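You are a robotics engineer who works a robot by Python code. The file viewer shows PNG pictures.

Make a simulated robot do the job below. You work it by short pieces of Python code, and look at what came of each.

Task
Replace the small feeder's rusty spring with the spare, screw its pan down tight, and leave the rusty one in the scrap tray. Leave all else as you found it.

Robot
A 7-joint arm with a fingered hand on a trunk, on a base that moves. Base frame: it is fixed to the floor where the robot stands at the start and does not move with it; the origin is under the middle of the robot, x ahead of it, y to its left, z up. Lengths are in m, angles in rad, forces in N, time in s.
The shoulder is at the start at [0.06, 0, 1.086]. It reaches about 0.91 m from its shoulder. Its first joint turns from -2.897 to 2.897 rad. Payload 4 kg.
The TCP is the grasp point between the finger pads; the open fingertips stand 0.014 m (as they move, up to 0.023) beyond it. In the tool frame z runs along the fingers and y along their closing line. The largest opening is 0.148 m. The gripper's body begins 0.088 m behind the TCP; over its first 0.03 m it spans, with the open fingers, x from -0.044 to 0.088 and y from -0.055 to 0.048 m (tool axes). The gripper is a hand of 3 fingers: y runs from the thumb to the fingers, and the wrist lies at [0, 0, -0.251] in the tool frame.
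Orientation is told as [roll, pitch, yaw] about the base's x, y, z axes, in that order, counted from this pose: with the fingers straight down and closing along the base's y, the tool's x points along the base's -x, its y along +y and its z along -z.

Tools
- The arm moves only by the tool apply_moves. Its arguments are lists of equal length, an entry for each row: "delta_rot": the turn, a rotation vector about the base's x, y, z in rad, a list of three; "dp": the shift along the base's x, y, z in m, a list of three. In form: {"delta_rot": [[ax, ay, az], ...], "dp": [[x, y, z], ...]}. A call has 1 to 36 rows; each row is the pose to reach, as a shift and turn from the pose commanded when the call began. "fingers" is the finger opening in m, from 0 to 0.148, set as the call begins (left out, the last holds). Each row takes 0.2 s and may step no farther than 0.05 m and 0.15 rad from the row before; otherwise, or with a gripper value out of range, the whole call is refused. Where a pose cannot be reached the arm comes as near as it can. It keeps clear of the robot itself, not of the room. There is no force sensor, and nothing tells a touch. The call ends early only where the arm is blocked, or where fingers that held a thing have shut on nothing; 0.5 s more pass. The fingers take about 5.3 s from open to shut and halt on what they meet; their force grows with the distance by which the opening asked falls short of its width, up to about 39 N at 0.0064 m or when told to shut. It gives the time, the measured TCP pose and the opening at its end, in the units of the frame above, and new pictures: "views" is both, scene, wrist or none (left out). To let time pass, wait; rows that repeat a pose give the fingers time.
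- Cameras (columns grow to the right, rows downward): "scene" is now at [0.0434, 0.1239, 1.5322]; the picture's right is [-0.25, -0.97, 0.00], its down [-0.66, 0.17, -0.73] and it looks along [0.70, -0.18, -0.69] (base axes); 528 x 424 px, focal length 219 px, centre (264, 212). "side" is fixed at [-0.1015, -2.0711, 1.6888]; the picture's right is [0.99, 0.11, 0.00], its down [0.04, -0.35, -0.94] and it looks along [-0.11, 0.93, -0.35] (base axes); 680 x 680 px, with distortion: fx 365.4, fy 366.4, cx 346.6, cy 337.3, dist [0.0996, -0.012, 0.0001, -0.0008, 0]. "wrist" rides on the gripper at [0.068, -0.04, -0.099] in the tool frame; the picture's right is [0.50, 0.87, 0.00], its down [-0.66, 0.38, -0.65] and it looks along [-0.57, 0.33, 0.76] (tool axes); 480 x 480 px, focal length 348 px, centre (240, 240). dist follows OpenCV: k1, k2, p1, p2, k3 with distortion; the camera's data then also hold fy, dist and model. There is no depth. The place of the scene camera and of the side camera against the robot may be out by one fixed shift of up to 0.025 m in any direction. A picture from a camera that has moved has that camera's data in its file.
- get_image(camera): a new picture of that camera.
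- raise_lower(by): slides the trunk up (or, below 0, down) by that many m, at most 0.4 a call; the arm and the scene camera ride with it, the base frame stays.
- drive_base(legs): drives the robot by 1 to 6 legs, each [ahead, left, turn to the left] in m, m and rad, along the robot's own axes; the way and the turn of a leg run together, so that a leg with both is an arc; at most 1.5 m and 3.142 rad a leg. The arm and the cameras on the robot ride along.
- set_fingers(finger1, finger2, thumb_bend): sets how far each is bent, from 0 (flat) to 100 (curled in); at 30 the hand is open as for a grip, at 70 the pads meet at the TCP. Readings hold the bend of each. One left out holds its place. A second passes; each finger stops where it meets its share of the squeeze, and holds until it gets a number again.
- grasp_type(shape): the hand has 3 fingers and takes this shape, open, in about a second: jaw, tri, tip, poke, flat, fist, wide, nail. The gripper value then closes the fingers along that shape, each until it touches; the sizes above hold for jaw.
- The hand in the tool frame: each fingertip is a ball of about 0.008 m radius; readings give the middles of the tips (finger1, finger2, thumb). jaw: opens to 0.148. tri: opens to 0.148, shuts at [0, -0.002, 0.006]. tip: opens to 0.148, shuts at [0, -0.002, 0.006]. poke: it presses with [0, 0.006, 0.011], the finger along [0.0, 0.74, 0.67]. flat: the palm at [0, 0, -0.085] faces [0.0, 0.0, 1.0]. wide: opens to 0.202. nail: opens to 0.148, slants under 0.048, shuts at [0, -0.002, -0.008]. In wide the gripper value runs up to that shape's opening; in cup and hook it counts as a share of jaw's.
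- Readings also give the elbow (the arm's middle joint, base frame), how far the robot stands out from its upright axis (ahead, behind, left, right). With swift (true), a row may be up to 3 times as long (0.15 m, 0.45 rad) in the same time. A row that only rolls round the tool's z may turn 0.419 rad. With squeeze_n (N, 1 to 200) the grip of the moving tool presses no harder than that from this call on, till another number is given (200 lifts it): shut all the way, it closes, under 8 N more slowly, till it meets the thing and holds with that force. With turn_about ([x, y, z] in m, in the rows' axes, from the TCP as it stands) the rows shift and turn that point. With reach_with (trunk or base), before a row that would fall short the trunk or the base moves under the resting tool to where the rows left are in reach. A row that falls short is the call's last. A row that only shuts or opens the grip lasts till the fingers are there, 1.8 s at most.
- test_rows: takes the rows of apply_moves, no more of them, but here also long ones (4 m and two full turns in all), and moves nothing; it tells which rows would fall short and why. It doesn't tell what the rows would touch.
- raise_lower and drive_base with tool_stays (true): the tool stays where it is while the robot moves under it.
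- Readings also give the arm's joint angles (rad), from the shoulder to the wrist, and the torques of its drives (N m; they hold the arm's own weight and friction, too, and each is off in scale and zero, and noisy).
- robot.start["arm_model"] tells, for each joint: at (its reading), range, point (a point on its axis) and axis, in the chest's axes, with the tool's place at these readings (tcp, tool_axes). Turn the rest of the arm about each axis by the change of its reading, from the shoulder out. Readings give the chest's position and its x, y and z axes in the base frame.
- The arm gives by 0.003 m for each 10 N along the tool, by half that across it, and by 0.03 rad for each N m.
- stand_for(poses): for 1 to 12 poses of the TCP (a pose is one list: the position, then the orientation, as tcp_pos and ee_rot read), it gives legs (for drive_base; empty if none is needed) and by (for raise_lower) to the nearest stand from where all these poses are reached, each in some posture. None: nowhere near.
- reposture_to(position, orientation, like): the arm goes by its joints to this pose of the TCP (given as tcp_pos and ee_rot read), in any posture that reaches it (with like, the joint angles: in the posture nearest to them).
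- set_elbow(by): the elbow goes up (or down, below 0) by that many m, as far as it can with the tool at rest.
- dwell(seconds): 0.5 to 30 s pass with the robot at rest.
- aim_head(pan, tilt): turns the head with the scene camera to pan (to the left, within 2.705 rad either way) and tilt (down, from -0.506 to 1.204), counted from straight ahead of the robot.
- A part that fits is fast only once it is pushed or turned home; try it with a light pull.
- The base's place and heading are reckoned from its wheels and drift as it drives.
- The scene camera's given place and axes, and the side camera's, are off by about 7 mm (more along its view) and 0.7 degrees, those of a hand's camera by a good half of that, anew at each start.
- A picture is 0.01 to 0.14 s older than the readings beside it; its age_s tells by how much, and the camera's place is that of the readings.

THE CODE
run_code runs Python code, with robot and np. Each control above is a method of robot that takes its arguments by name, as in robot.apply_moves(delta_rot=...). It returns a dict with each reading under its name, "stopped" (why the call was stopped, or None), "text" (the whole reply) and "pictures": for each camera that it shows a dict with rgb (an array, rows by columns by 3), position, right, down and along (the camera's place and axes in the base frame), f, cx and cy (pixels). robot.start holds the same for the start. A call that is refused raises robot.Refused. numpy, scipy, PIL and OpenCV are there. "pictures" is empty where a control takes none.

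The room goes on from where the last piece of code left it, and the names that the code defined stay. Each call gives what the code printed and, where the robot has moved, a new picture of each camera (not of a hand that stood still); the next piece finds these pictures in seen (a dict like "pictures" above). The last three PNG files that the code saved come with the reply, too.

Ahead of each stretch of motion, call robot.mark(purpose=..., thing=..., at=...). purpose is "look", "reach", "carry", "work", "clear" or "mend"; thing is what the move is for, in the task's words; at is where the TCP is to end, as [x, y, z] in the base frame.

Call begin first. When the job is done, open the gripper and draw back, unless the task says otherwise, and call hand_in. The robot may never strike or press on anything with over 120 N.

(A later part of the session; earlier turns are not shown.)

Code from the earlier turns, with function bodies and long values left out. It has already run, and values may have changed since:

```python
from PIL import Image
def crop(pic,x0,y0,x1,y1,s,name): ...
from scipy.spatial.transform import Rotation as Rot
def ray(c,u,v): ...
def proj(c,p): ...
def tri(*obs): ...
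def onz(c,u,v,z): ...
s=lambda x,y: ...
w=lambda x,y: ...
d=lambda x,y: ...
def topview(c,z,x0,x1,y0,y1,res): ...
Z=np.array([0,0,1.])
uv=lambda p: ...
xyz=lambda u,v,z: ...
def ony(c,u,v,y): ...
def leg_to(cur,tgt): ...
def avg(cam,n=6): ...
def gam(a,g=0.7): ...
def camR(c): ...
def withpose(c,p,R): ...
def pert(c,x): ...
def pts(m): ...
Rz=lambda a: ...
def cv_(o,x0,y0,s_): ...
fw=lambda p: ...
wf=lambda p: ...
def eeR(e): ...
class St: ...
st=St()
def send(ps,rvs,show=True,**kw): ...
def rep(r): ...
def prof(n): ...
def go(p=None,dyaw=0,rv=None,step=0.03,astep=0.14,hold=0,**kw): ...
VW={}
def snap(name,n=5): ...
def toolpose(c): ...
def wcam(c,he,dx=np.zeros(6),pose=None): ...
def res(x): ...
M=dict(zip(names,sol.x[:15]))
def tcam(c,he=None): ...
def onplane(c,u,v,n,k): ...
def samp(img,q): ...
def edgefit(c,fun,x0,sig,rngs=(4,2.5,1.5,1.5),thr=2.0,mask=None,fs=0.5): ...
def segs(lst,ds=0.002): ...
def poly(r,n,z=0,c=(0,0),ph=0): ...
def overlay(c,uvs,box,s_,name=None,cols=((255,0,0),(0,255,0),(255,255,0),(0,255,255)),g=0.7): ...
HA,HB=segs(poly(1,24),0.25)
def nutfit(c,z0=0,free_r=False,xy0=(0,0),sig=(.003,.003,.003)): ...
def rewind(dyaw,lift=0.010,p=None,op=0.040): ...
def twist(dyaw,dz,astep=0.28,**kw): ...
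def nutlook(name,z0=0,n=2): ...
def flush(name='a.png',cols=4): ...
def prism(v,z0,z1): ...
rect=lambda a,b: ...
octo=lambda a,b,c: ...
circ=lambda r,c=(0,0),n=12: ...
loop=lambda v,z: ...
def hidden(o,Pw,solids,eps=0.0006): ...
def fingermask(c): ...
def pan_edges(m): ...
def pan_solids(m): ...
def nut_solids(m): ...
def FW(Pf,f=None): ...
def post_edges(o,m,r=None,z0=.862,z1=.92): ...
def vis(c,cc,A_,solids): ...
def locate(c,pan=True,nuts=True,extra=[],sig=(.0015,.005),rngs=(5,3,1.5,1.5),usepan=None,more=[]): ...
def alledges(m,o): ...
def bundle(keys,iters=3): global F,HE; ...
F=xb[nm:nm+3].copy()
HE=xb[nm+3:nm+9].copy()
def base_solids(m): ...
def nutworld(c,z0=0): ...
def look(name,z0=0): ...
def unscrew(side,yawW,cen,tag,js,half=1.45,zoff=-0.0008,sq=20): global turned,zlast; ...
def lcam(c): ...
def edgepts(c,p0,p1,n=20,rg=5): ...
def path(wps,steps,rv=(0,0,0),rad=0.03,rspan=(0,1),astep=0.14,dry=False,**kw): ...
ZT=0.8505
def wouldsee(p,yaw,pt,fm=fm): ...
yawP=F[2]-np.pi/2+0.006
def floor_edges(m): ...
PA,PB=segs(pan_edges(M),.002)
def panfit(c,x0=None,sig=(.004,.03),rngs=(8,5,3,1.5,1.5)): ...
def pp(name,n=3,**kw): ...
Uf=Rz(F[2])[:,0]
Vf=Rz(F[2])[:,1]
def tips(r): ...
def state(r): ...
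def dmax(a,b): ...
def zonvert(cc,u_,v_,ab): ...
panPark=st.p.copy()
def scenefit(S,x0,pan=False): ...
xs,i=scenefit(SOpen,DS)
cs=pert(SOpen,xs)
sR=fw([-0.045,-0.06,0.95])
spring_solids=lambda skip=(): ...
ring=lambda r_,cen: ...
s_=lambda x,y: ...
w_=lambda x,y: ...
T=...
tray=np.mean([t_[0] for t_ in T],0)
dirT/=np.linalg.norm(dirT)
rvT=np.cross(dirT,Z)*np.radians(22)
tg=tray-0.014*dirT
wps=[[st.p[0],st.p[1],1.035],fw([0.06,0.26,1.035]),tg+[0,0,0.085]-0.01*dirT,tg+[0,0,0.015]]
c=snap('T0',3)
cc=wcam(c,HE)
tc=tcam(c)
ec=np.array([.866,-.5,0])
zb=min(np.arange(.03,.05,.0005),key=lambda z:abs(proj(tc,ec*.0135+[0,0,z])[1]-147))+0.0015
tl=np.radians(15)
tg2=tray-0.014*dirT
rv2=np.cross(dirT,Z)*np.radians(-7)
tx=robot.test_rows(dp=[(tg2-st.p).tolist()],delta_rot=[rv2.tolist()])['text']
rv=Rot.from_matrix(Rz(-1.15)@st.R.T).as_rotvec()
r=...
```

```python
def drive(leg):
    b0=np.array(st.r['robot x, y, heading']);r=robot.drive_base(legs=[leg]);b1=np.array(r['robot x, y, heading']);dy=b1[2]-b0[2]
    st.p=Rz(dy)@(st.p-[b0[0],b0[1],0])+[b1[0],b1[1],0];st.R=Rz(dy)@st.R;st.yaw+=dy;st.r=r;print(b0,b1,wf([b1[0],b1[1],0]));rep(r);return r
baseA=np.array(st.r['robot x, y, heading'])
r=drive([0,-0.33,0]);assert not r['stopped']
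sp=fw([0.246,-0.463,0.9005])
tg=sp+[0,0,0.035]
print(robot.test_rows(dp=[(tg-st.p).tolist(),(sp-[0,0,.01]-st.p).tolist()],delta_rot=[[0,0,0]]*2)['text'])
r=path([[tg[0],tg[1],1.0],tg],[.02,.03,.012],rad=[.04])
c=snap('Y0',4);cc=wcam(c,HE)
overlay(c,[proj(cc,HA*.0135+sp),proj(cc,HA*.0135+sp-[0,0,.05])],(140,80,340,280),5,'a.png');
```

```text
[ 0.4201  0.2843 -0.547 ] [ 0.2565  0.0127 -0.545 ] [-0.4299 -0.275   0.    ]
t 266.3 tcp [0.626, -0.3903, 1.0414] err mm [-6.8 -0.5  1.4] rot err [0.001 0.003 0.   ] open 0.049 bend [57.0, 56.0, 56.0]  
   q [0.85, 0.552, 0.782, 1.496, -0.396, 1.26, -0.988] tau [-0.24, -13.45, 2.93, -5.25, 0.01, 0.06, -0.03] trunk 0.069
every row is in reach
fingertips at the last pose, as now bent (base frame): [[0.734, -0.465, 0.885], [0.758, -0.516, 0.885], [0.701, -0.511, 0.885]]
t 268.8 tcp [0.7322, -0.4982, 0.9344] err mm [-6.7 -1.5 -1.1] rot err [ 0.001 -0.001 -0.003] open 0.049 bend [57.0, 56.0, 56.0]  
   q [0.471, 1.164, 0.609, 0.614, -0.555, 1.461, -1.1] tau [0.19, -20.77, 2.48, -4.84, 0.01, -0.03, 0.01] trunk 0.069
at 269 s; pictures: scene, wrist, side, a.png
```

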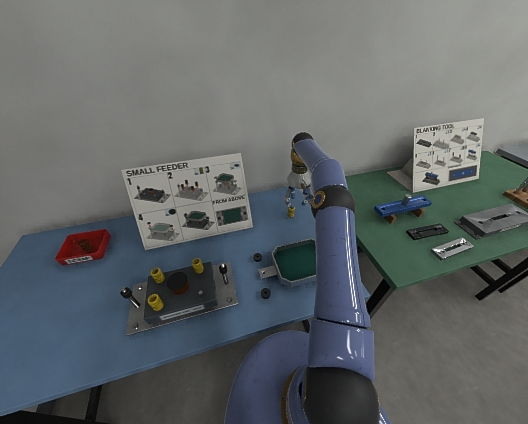

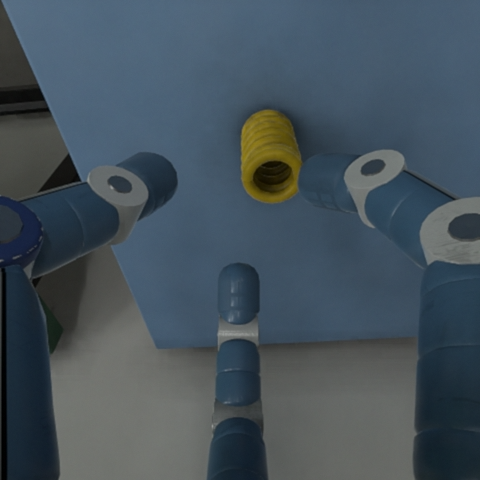

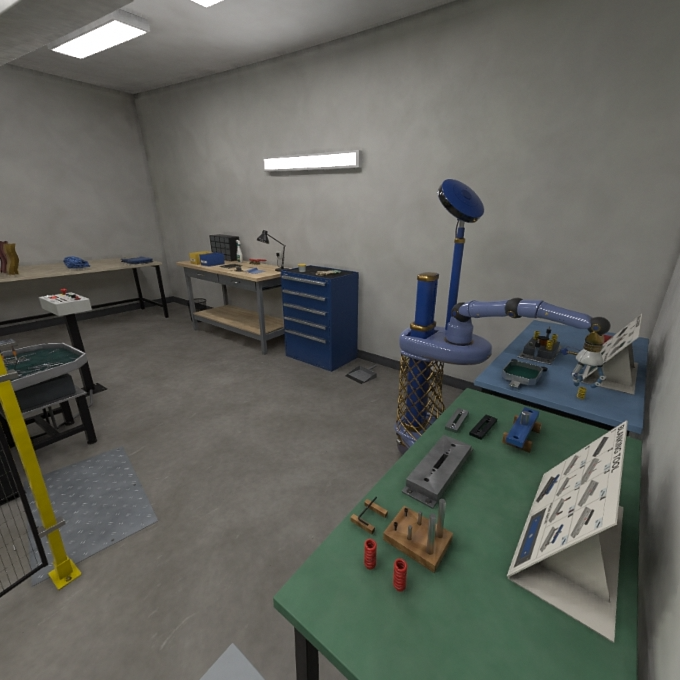

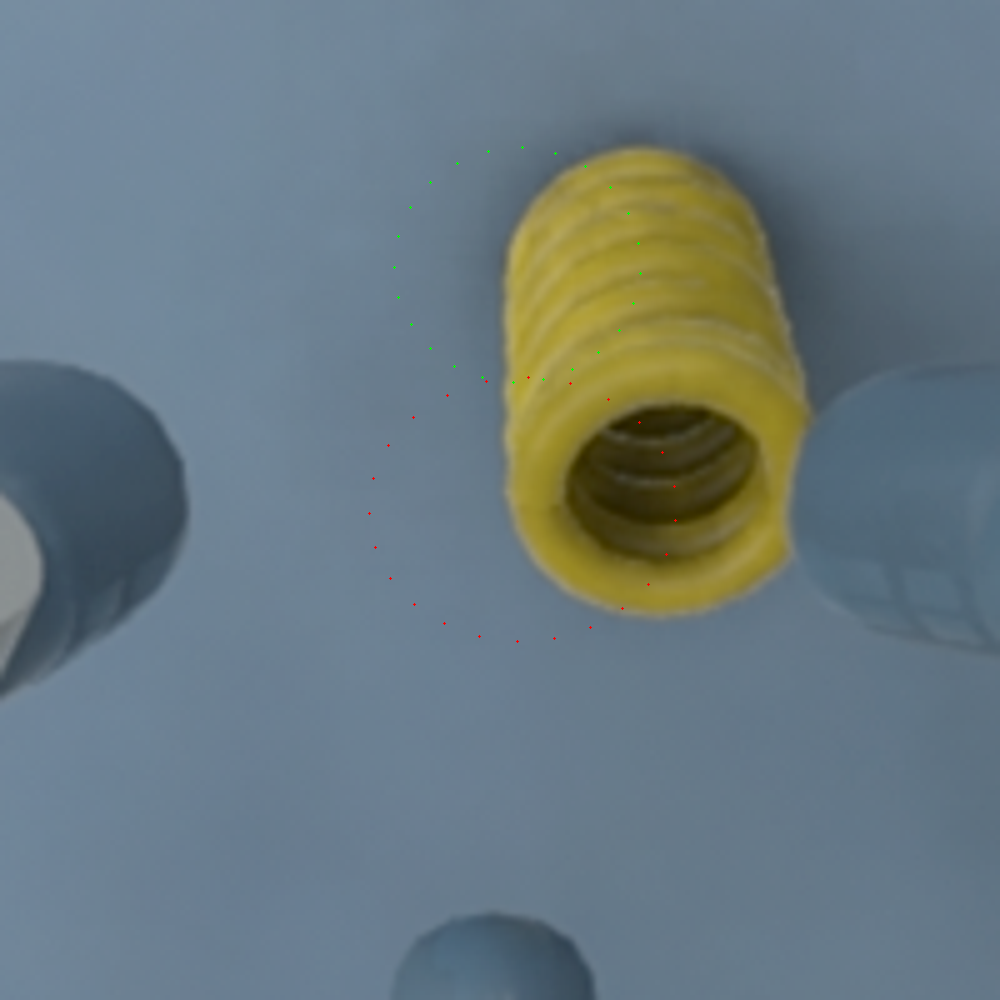

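```python
st.p=st.p+[-0.0066,-0.001,0];c['cp']=st.p.copy();cc=wcam(c,HE)
a=onz(cc,272.2,176,ZT+0.0475);b=onz(cc,140+640/5,80+147/5,ZT+0.002);dd=a-cc['position'];dd[2]=0;dd/=np.linalg.norm(dd);print(a,b+dd*.0132)
sp=(a+b+dd*.0132)/2;sp[2]=ZT+0.05
r=path([sp+[0,0,0.02],sp-[0,0,0.011]],[.008,.01,.008],rad=[.008])
c=snap('Y1',3);cc=wcam(c,HE)
overlay(c,[proj(tcam(c),HA*.0132+[0,0,-.0085]),proj(tcam(c),HA*.0132+[0,0,.037])],(140,110,340,310),5,'a.png');
```

```text
[ 0.7409 -0.4861  0.898 ] [ 0.7433 -0.4845  0.8525]
t 270.3 tcp [0.7412, -0.4845, 0.8901] err mm [-0.9  0.8  0.6] rot err [0.    0.002 0.   ] open 0.049 bend [57.0, 56.0, 56.0]  
   q [0.471, 1.183, 0.592, 0.73, -0.559, 1.34, -1.047] tau [0.14, -20.68, 2.74, -4.87, -0.01, 0.0, -0.03] trunk 0.069
at 270 s; pictures: scene, wrist, side, a.png
```

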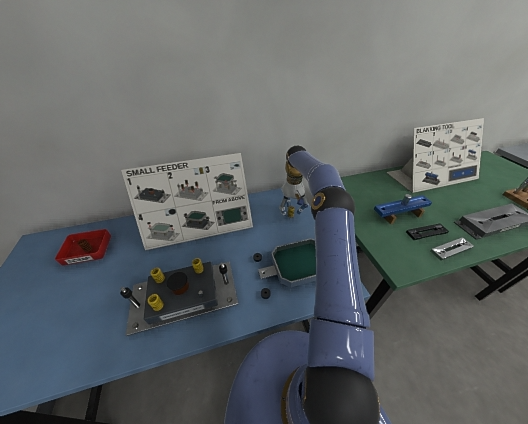

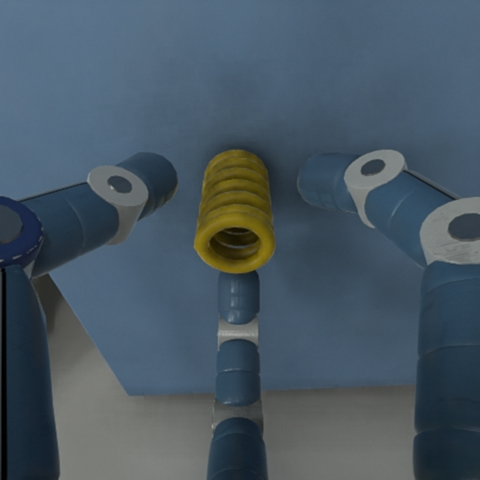

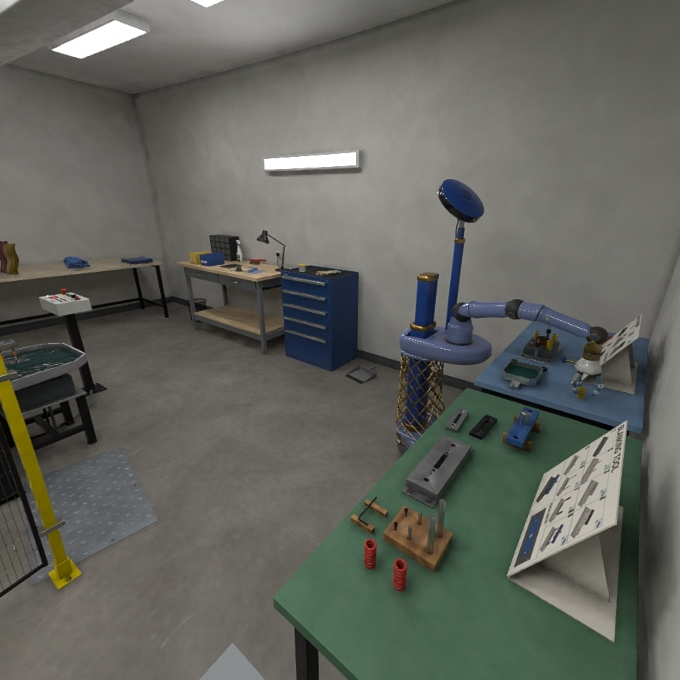

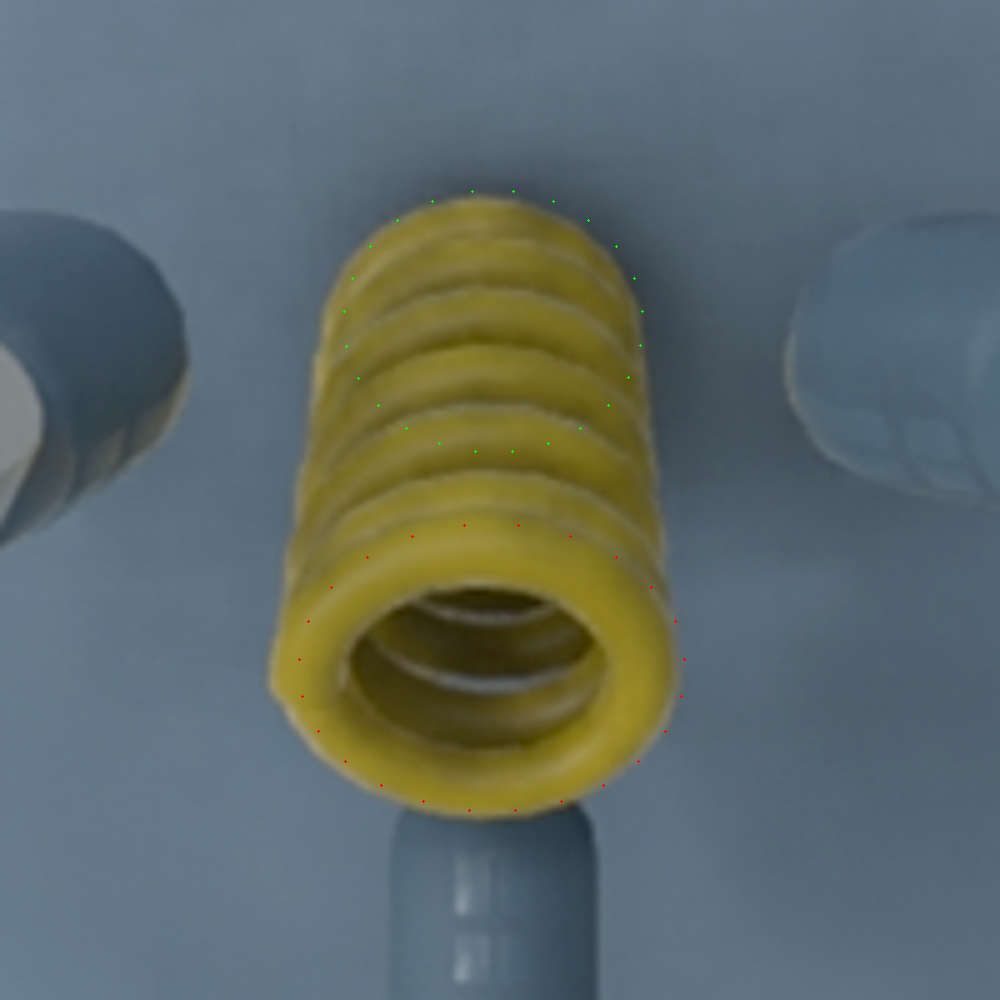

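```python
r=go(st.p-0.0008*Vf,fingers=0.015,squeeze_n=20,hold=1);state(r);c1=snap('Y2',2)
assert 0.02<r['opening']<0.031
robot.mark(purpose='carry',thing="spare spring",at=(sR-[0,0,0.011]).tolist())
over=fw([-0.045,-0.06-0.315,1.04])
r=path([st.p+[0,0,0.06]-0.005*Uf,over+0.1*Uf,over],[.008,.025,.04,.025],rad=[.04,.06]);state(r)
c2=snap('Y3',2);assert 0.02<r['opening']<0.031
r=drive([0,0.325,0]);st.p=np.array(r['tcp_pos']);st.p[2]=1.04
c3=snap('Y4',4);SB=avg('scene',8)
Image.fromarray(np.hstack([overlay(x,[],(0,0,480,480),1.3) for x in (c1,c2,c3)])).save('a.png')
```

```text
t 271.8 tcp [0.7407, -0.4854, 0.8899] err mm [-1.   0.6  0.4] rot err [0.    0.002 0.   ] open 0.0251 bend [65.0, 64.0, 63.0]  
   q [0.473, 1.183, 0.592, 0.73, -0.559, 1.34, -1.049] tau [-0.3, -20.99, 2.83, -5.2, -0.03, 0.07, -0.01] trunk 0.069
271.8 0.0251 [65.0, 64.0, 63.0] [(17.9, 5.2), (18.7, 4.8), (19.3, 4.9)] [-1.   0.6  0.4] [-0.3, -20.99, 2.83, -5.2, -0.03, 0.07, -0.01]
t 275.7 tcp [0.5358, -0.2724, 1.0409] err mm [ 1.  -1.1  0.9] rot err [0.    0.002 0.   ] open 0.0255 bend [65.0, 65.0, 63.0]  
   q [1.155, 0.042, 0.885, 2.066, -0.037, 1.051, -1.22] tau [0.05, -5.11, 0.26, -5.9, -0.03, 0.13, -0.01] trunk 0.069
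275.7 0.0255 [65.0, 65.0, 63.0] [(17.1, 5.1), (17.7, 5.2), (19.3, 4.9)] [ 1.  -1.1  0.9] [0.05, -5.11, 0.26, -5.9, -0.03, 0.13, -0.01]
[ 0.2567  0.013  -0.545 ] [ 0.4161  0.2768 -0.546 ] [-0.4292  0.0336  0.    ]
t 278.1 tcp [0.6967, -0.0086, 1.0402] err mm [ 2.8 -0.8  0.2] rot err [-0.001  0.002  0.001] open 0.0259 bend [65.0, 65.0, 63.0]  
   q [1.155, 0.042, 0.885, 2.066, -0.037, 1.051, -1.218] tau [0.04, -4.72, 0.08, -5.82, -0.06, 0.06, -0.03] trunk 0.069
at 278 s; pictures: scene, wrist, side, a.png
```

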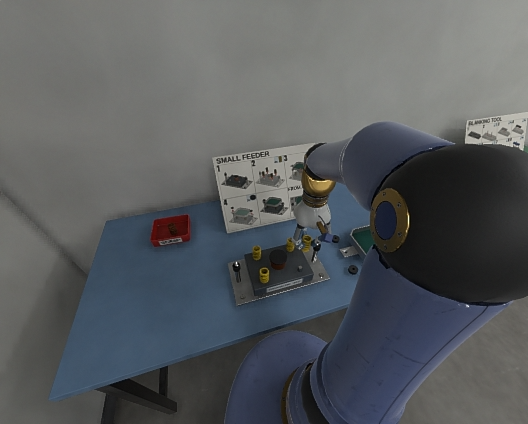

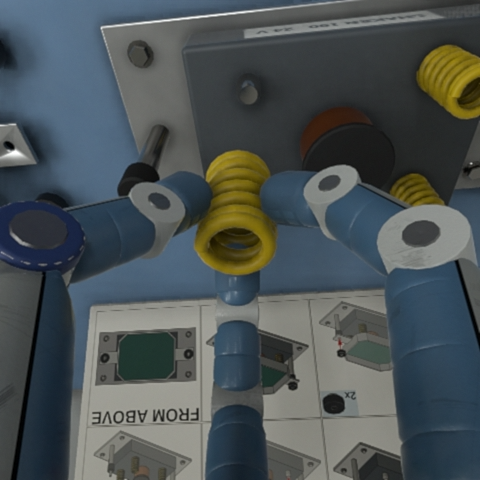

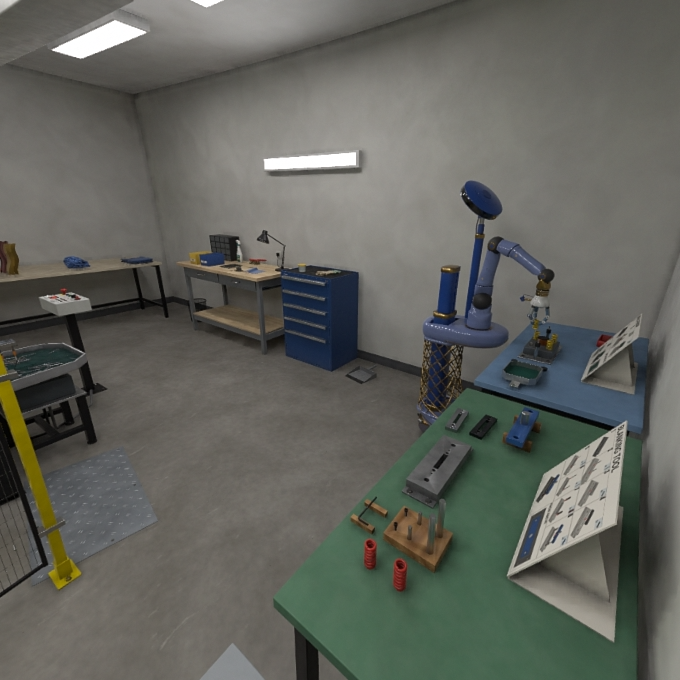

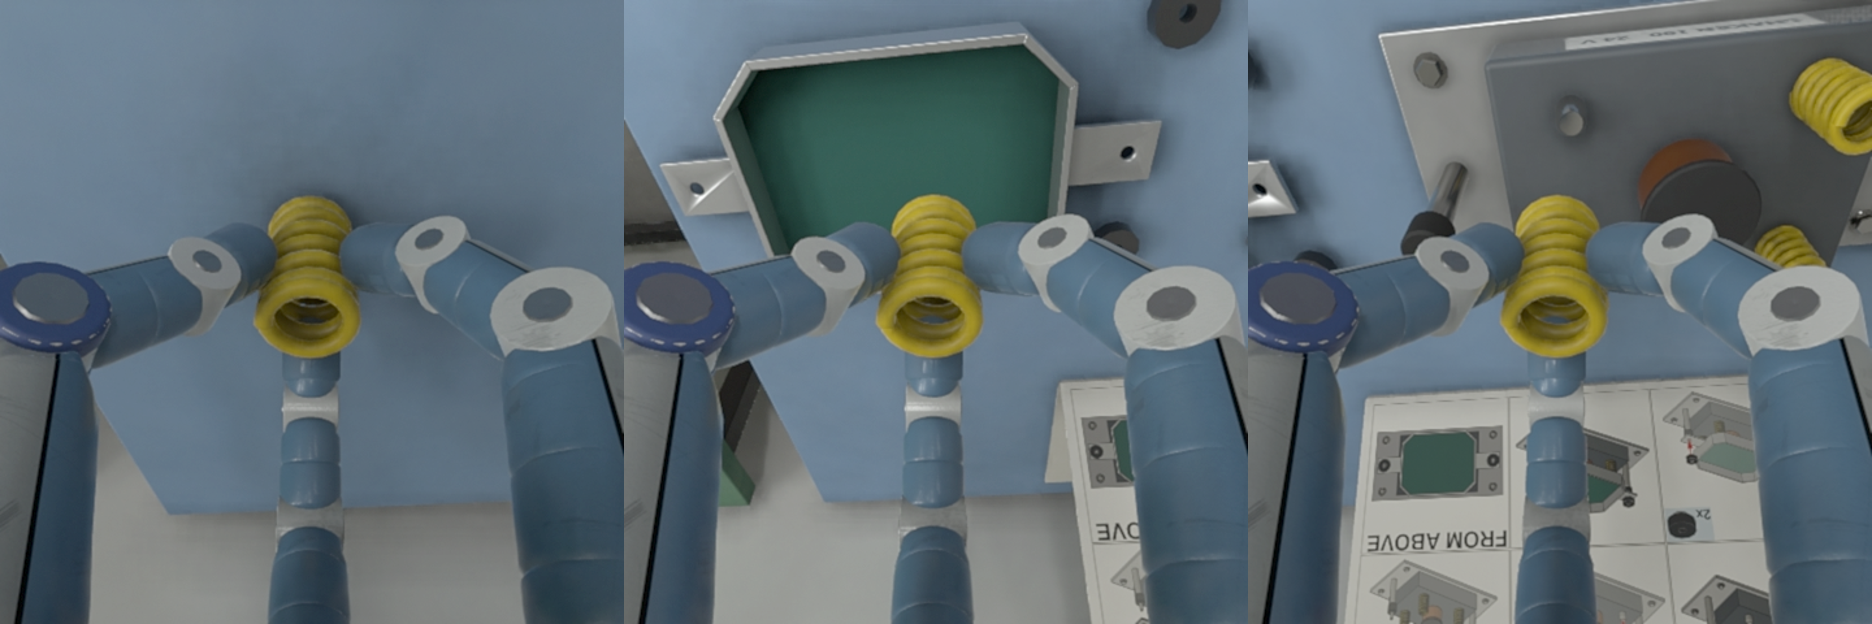

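```python
kwo=dict(pan=False,nuts=False,extra=spring_solids())
c=VW['Y4'];p,R,i=locate(c,sig=(.004,.005),rngs=(8,5,3,1.5,1.5),**kwo);print(wf(p),p-st.p,Rot.from_matrix(R@st.R.T).as_rotvec(),i['n'],i['med'],i['sd'])
for k in ('S1','S2','S3'):
    p_,R_,i_=locate(VW[k],**kwo);print(k,wf(p_),'bottom',wf(p_+R_@[0,0,-.0385]),i_['med'])
off=p-st.p
tg=sR+[0.0004,-0.0006,0.022]-[off[0],off[1],0]
r=go(tg,step=0.015)
c=snap('Y5',4);p,R,i=locate(c,sig=(.003,.005),**kwo);print(wf(p),'bottom',wf(p+R@[0,0,-.0385]),p-st.p,Rot.from_matrix(R@st.R.T).as_rotvec(),i['n'],i['med'],i['sd'])
Image.fromarray(np.hstack([overlay(VW[k],[proj(lcam(VW[k]),ring(.008,[-.045,-.0605,.901])),proj(lcam(VW[k]),ring(.0055,[-.045,-.0605,.921])),proj(tcam(c),HA*.0132+[0,0,.037])],(190,65,290,285),5) for k in ('S2','S3','Y4','Y5')])).save('a.png')
```

```text
[-0.04   -0.0674  1.0402] [ 0.0009 -0.0017  0.0002] [ 0.0008 -0.0018 -0.0059] 166 0.18525364250585336 [0.0005 0.0007 0.0005 0.0037 0.0029 0.0012]
S1 [-0.0438 -0.0596  0.942 ] bottom [-0.0439 -0.0597  0.9035] 0.19551350135084528
S2 [-0.0439 -0.0602  0.9418] bottom [-0.044  -0.0603  0.9033] 0.19682386439606664
S3 [-0.0434 -0.061   0.9857] bottom [-0.0435 -0.061   0.9472] 0.19286929681667764
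t 280.5 tcp [0.6961, 0.0011, 0.9738] err mm [-0.5  1.4  1.8] rot err [0.    0.002 0.001] open 0.026 bend [65.0, 65.0, 63.0]  
   q [1.075, 0.166, 0.862, 2.204, -0.169, 0.836, -1.073] tau [-0.24, -6.86, 0.99, -5.01, 0.01, 0.08, -0.02] trunk 0.069
[-0.0457 -0.0598  0.972 ] bottom [-0.0456 -0.0597  0.9335] [-0.     -0.0006  0.    ] [ 0.0019 -0.003  -0.0066] 168 0.11525732891436477 [0.0006 0.0006 0.0008 0.0041 0.0041 0.0011]
at 280 s; pictures: scene, wrist, side, a.png
```

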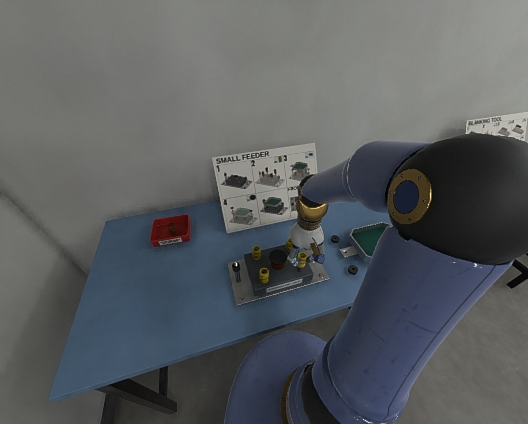

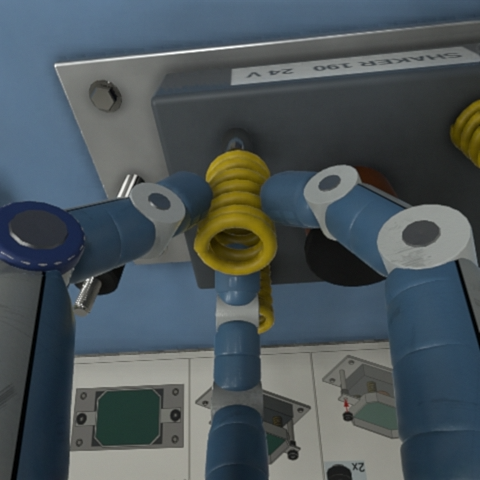

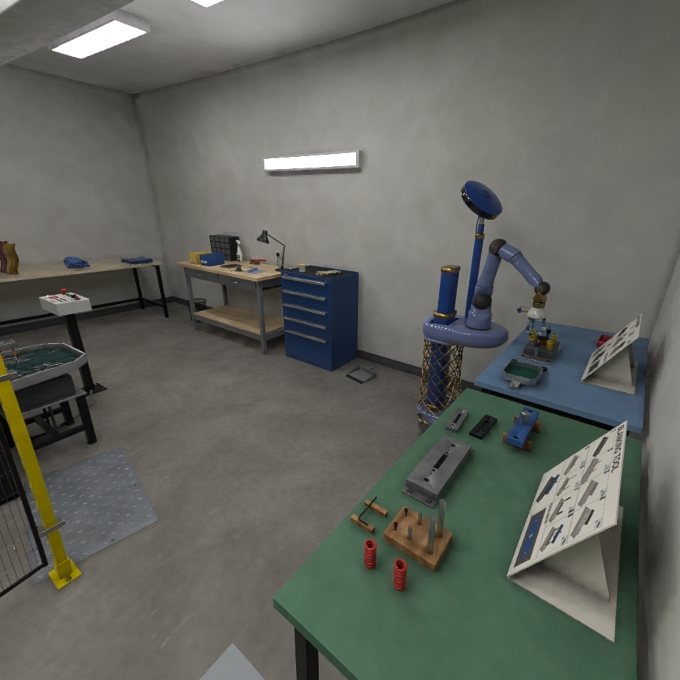

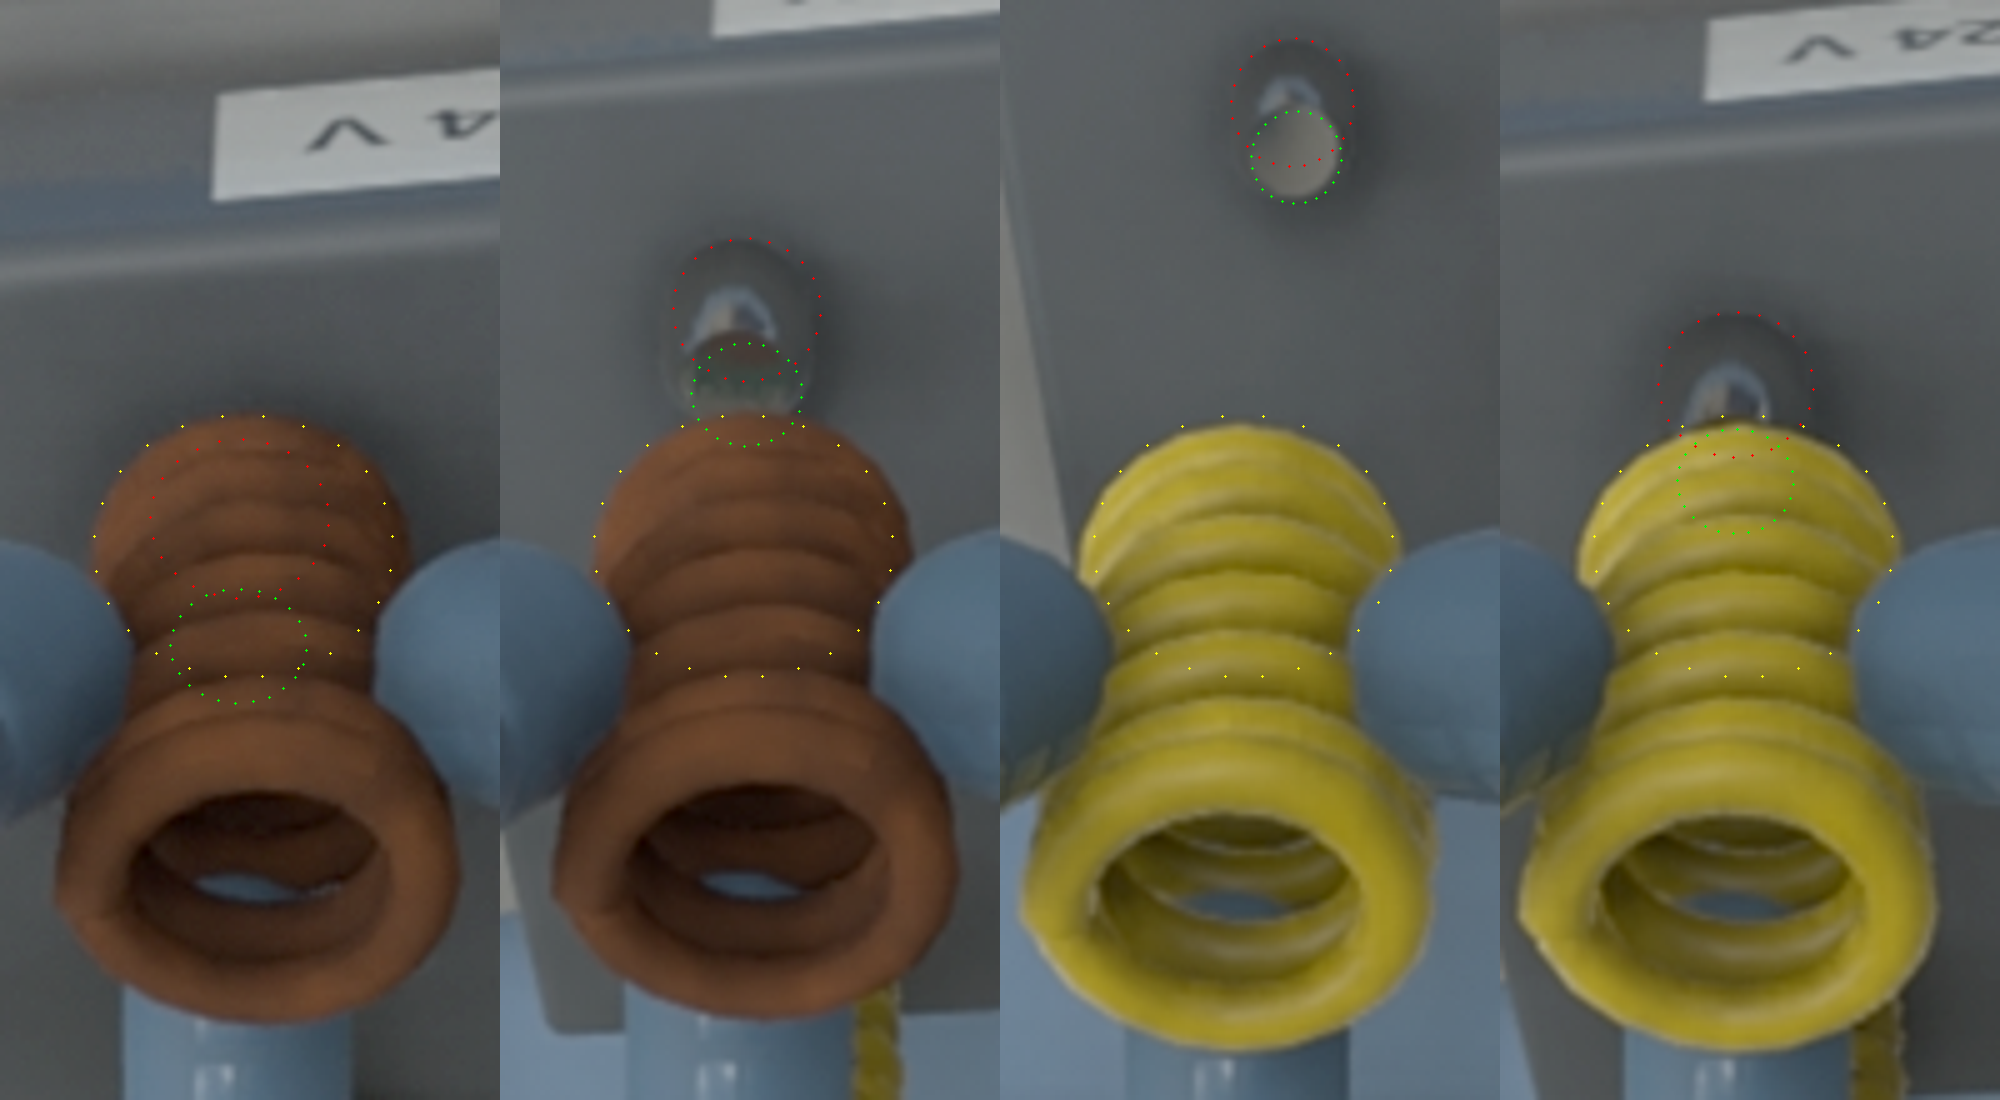

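```python
tg=st.p+0.001*Uf-0.0006*Vf;tg[2]=0.9375
r=path([[tg[0],tg[1],st.p[2]-0.006],tg],[.006,.006,.004],rad=[.002]);state(r)
c=snap('Y6',4);p,R,i=locate(c,sig=(.003,.005),**kwo);print(wf(p),p-st.p,i['n'],i['med'])
Image.fromarray(np.hstack([overlay(VW[k],[],(100,65,380,345),3) for k in ('S2','Y6')])).save('a.png')
```

```text
t 282.2 tcp [0.6964, -0.001, 0.9397] err mm [-0.8  0.3  2.2] rot err [0.    0.002 0.001] open 0.026 bend [65.0, 65.0, 63.0]  
   q [1.007, 0.262, 0.81, 2.236, -0.279, 0.744, -0.974] tau [-0.42, -7.64, 1.12, -4.69, -0.16, -0.27, 0.03] trunk 0.069
282.2 0.026 [65.0, 65.0, 63.0] [(18.4, 6.1), (17.7, 5.2), (19.3, 4.9)] [-0.8  0.3  2.2] [-0.42, -7.64, 1.12, -4.69, -0.16, -0.27, 0.03]
[-0.0433 -0.0605  0.9393] [ 0.0012 -0.0014  0.0018] 163 0.18844745029956397
at 282 s; pictures: scene, wrist, side, a.png
```

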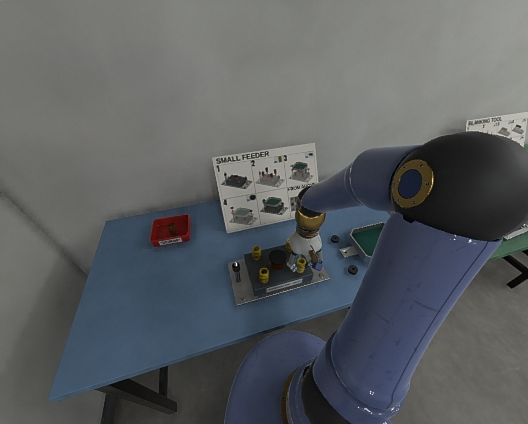

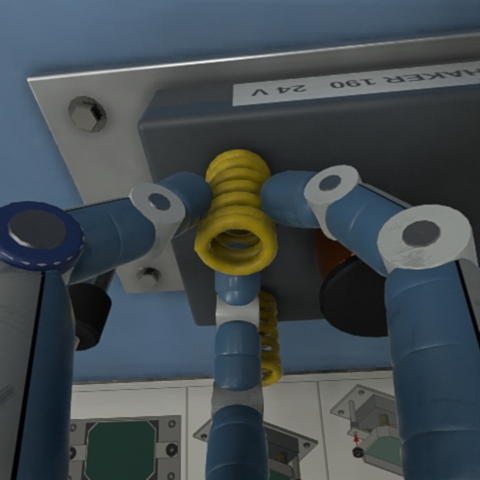

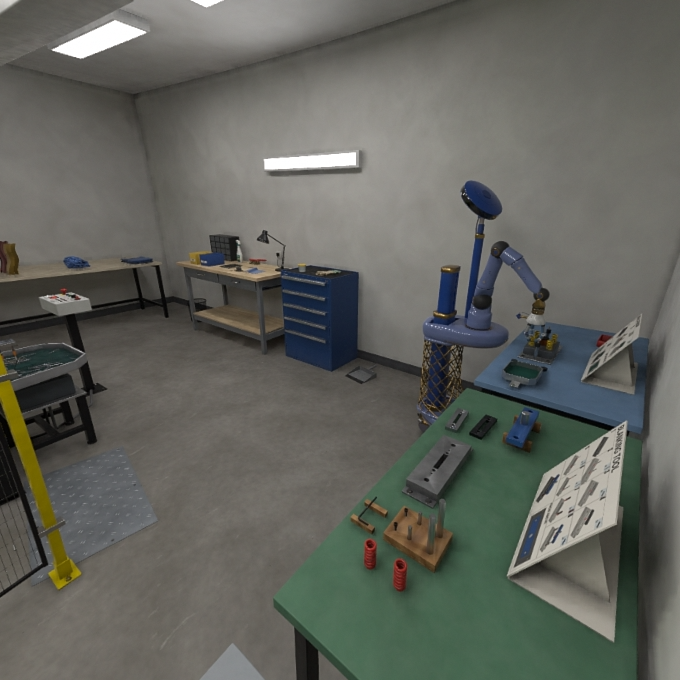

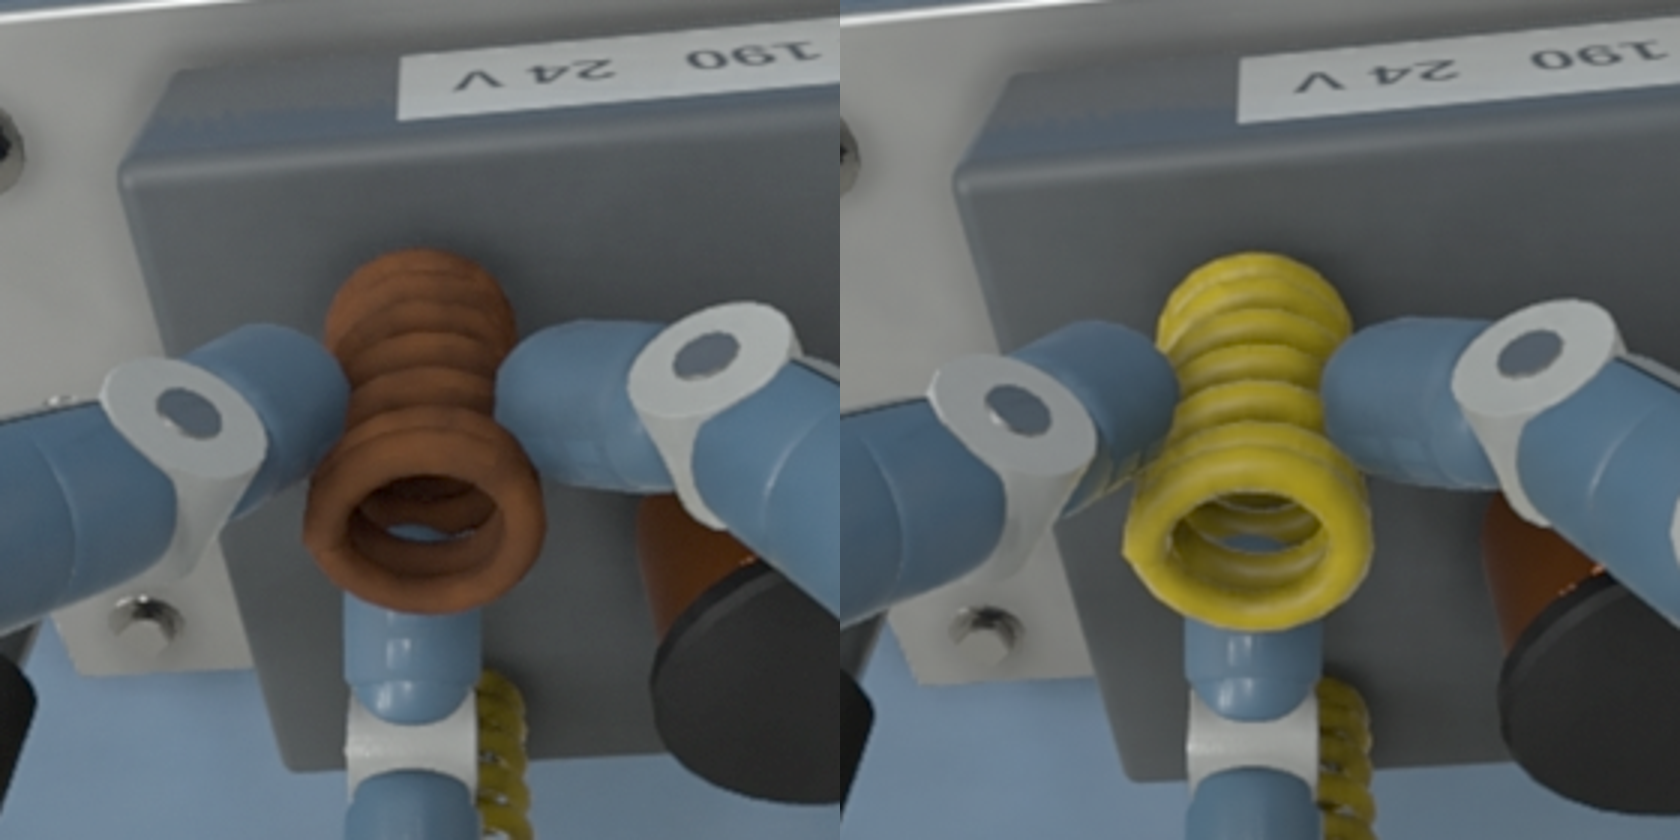

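```python
robot.mark(purpose='work',thing="spare spring",at=(st.p-[0,0,0.0025]).tolist())
r=go(st.p-[0,0,0.0025]);state(r)
robot.mark(purpose='clear',thing="spare spring",at=(st.p+[0,0,0.006]).tolist())
r=go(fingers=0.046,show=False)
c=snap('Y7',4);p,R,i=locate(c,sig=(.003,.005),**kwo);print(wf(p),p-st.p,i['n'],i['med'])
Image.fromarray(np.hstack([overlay(VW[k],[proj(lcam(VW[k]),ring(.0138,[-.0447,-.0605,.9485])),proj(lcam(VW[k]),ring(.0138,[-.0447,-.0605,.9035]))],(150,115,330,305),5) for k in ('S1','Y7')])).save('a.png')
# where the pan is now, from the scene pictures before and after the drive
xs2,i=scenefit(SB,xs);print(xs2-xs,i['med'])
```

```text
t 282.5 tcp [0.6961, -0.0006, 0.9386] err mm [-1.1  0.7  3.6] rot err [0.    0.002 0.001] open 0.0269 bend [65.0, 65.0, 63.0]  
   q [1.004, 0.267, 0.806, 2.238, -0.284, 0.738, -0.969] tau [-0.4, -5.71, 0.78, -3.2, -0.12, -0.26, 0.0] trunk 0.069
282.5 0.0269 [65.0, 65.0, 63.0] [(18.4, 6.1), (17.7, 5.2), (18.9, 4.0)] [-1.1  0.7  3.6] [-0.4, -5.71, 0.78, -3.2, -0.12, -0.26, 0.0]
[-0.0432 -0.06    0.9363] [ 0.0015 -0.001   0.0013] 175 0.19493858412710105
[ 0.0002 -0.0004  0.0023  0.0016  0.0022  0.0064] 0.3277646876714355
at 284 s; pictures: scene, wrist, side, a.png
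```

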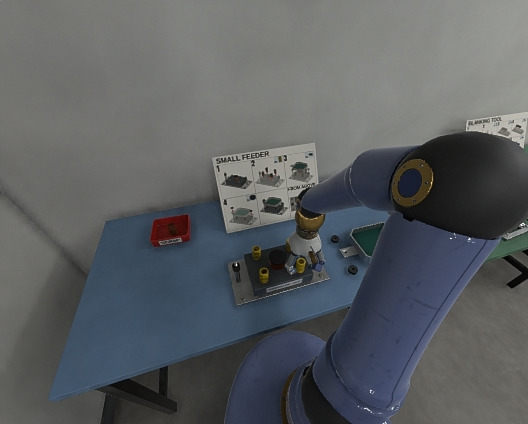

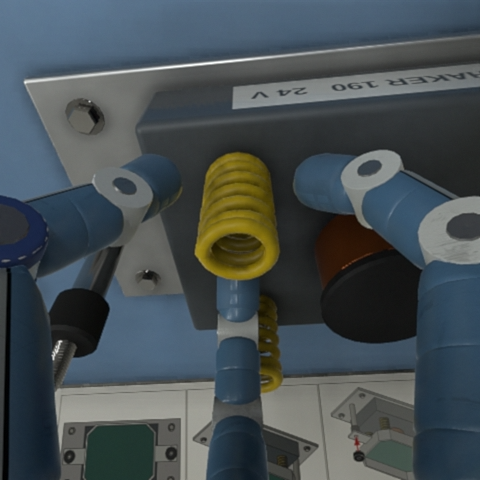

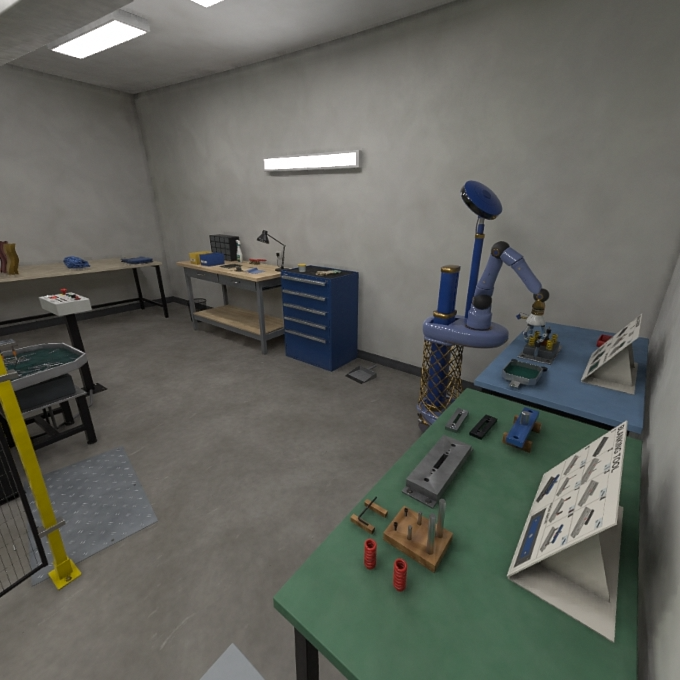

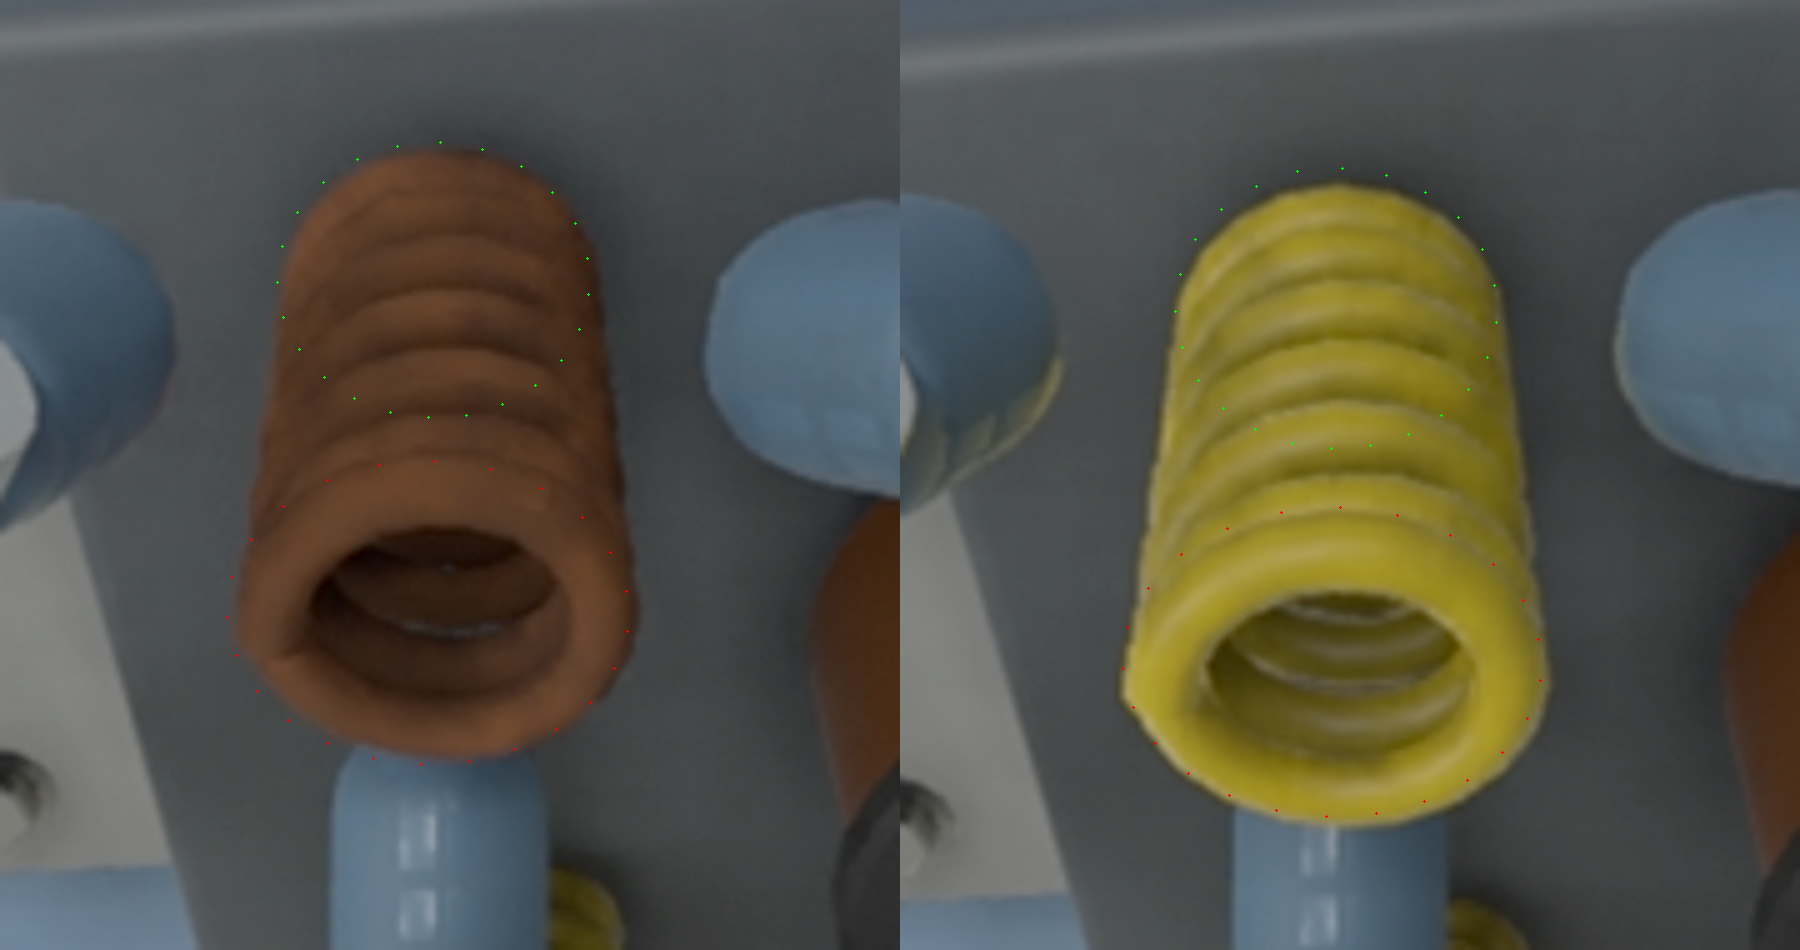

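```python
robot.mark(purpose='reach',thing="the feeder's pan",at=panPark.tolist())
tg=panPark+[0,0,0.045]
r=path([[st.p[0],st.p[1],1.015],[tg[0],tg[1],1.015],tg],[.014,.03,.03,.012],rv=[0,0,yawP+0.004-st.yaw],rad=[0.025,0.06],rspan=(.15,.85),fingers=0.124);state(r)
c=snap('Q0',4);SC=avg('scene',8)
def locate_pan(c,f0,sig=(.004,.004,.002,.015)):
    """pan standing free: fit x,y,dz,yaw of the pan with the hand's pose as read"""
    cc=wcam(c,HE);T=lambda A_,x:A_@Rz(x[3]).T+x[:3]
    o=Rz(-f0[3])@(cc['position']-f0[:3]);ok=~hidden(o,PA,pan_solids(M));A_,B_=PA[ok],PB[ok];ok=(T(A_,f0)-cc['position'])@cc['along']>.03;A_,B_=A_[ok],B_[ok];fm=fingermask(c)
    def mask(x,a): qi=np.clip(a,0,479).astype(int);return ~fm[qi[:,1],qi[:,0]]
    best=None
    for da in (-.003,0,.003):
        for db in (-.003,0,.003):
            x,i=edgefit(c,lambda x:(proj(cc,T(A_,x)),proj(cc,T(B_,x))),f0+np.r_[da*Uf+db*Vf,0],sig,rngs=(4,2.5,1.5,1.5),mask=mask)
            if best is None or i['n']/(1+i['med'])>best[1]['n']/(1+best[1]['med']): best=(x,i)
    x,i=best;p,R=toolpose(c);print('hand in pan',Rz(-x[3])@(p-x[:3]),'yaw rel',round(np.arctan2(R[1,0],R[0,0])-x[3]+np.pi/2,4),i['n'],round(i['med'],2));return x,i
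f0=np.r_[fw([0,-0.40,-0.092]),F[2]]
x,i=locate_pan(c,f0);print(x,f0);xq=x
for k in ('P0','P1','P2','Pref','Pup'): print(k);locate_pan(VW[k],np.r_[F[0],F[1],{'Pref':.005,'Pup':.04}.get(k,0),F[2]])
overlay(c,[i['uv'][i['ok']]],(0,0,480,480),2,'a.png');overlay(SC,[],(220,222,335,312),9,'b.png');
```

```text
t 288.1 tcp [0.5739, -0.3227, 0.9273] err mm [-0.9  2.5 -0.2] rot err [-0.002  0.     0.003] open 0.1218 bend [37.0, 37.0, 37.0]  
   q [1.075, 0.866, 0.433, 1.197, -0.358, 1.15, -0.649] tau [0.42, -18.08, 2.21, -5.39, -0.02, 0.07, -0.06] trunk 0.069
288.1 0.1218 [37.0, 37.0, 37.0] [(69.2, 6.1), (69.4, 6.2), (70.2, 5.7)] [-0.9  2.5 -0.2] [0.42, -18.08, 2.21, -5.39, -0.02, 0.07, -0.06]
hand in pan [ 0.0165 -0.0003  1.0177] yaw rel 0.0076 331 0.2
[ 0.5603 -0.3153 -0.0903 -0.5373] [ 0.5605 -0.3159 -0.092  -0.5412]
P0
hand in pan [0.0189 0.0012 1.0391] yaw rel 0.0061 447 0.21
P1
hand in pan [ 0.0179 -0.0018  1.0047] yaw rel 0.0051 285 0.19
P2
hand in pan [ 0.018  -0.0009  0.974 ] yaw rel 0.0046 234 0.23
Pref
hand in pan [ 0.0188 -0.0011  0.9721] yaw rel 0.0046 223 0.28
Pup
hand in pan [0.0189 0.     0.9728] yaw rel 0.0047 239 0.21
at 288 s; pictures: scene, wrist, side, a.png, b.png
```

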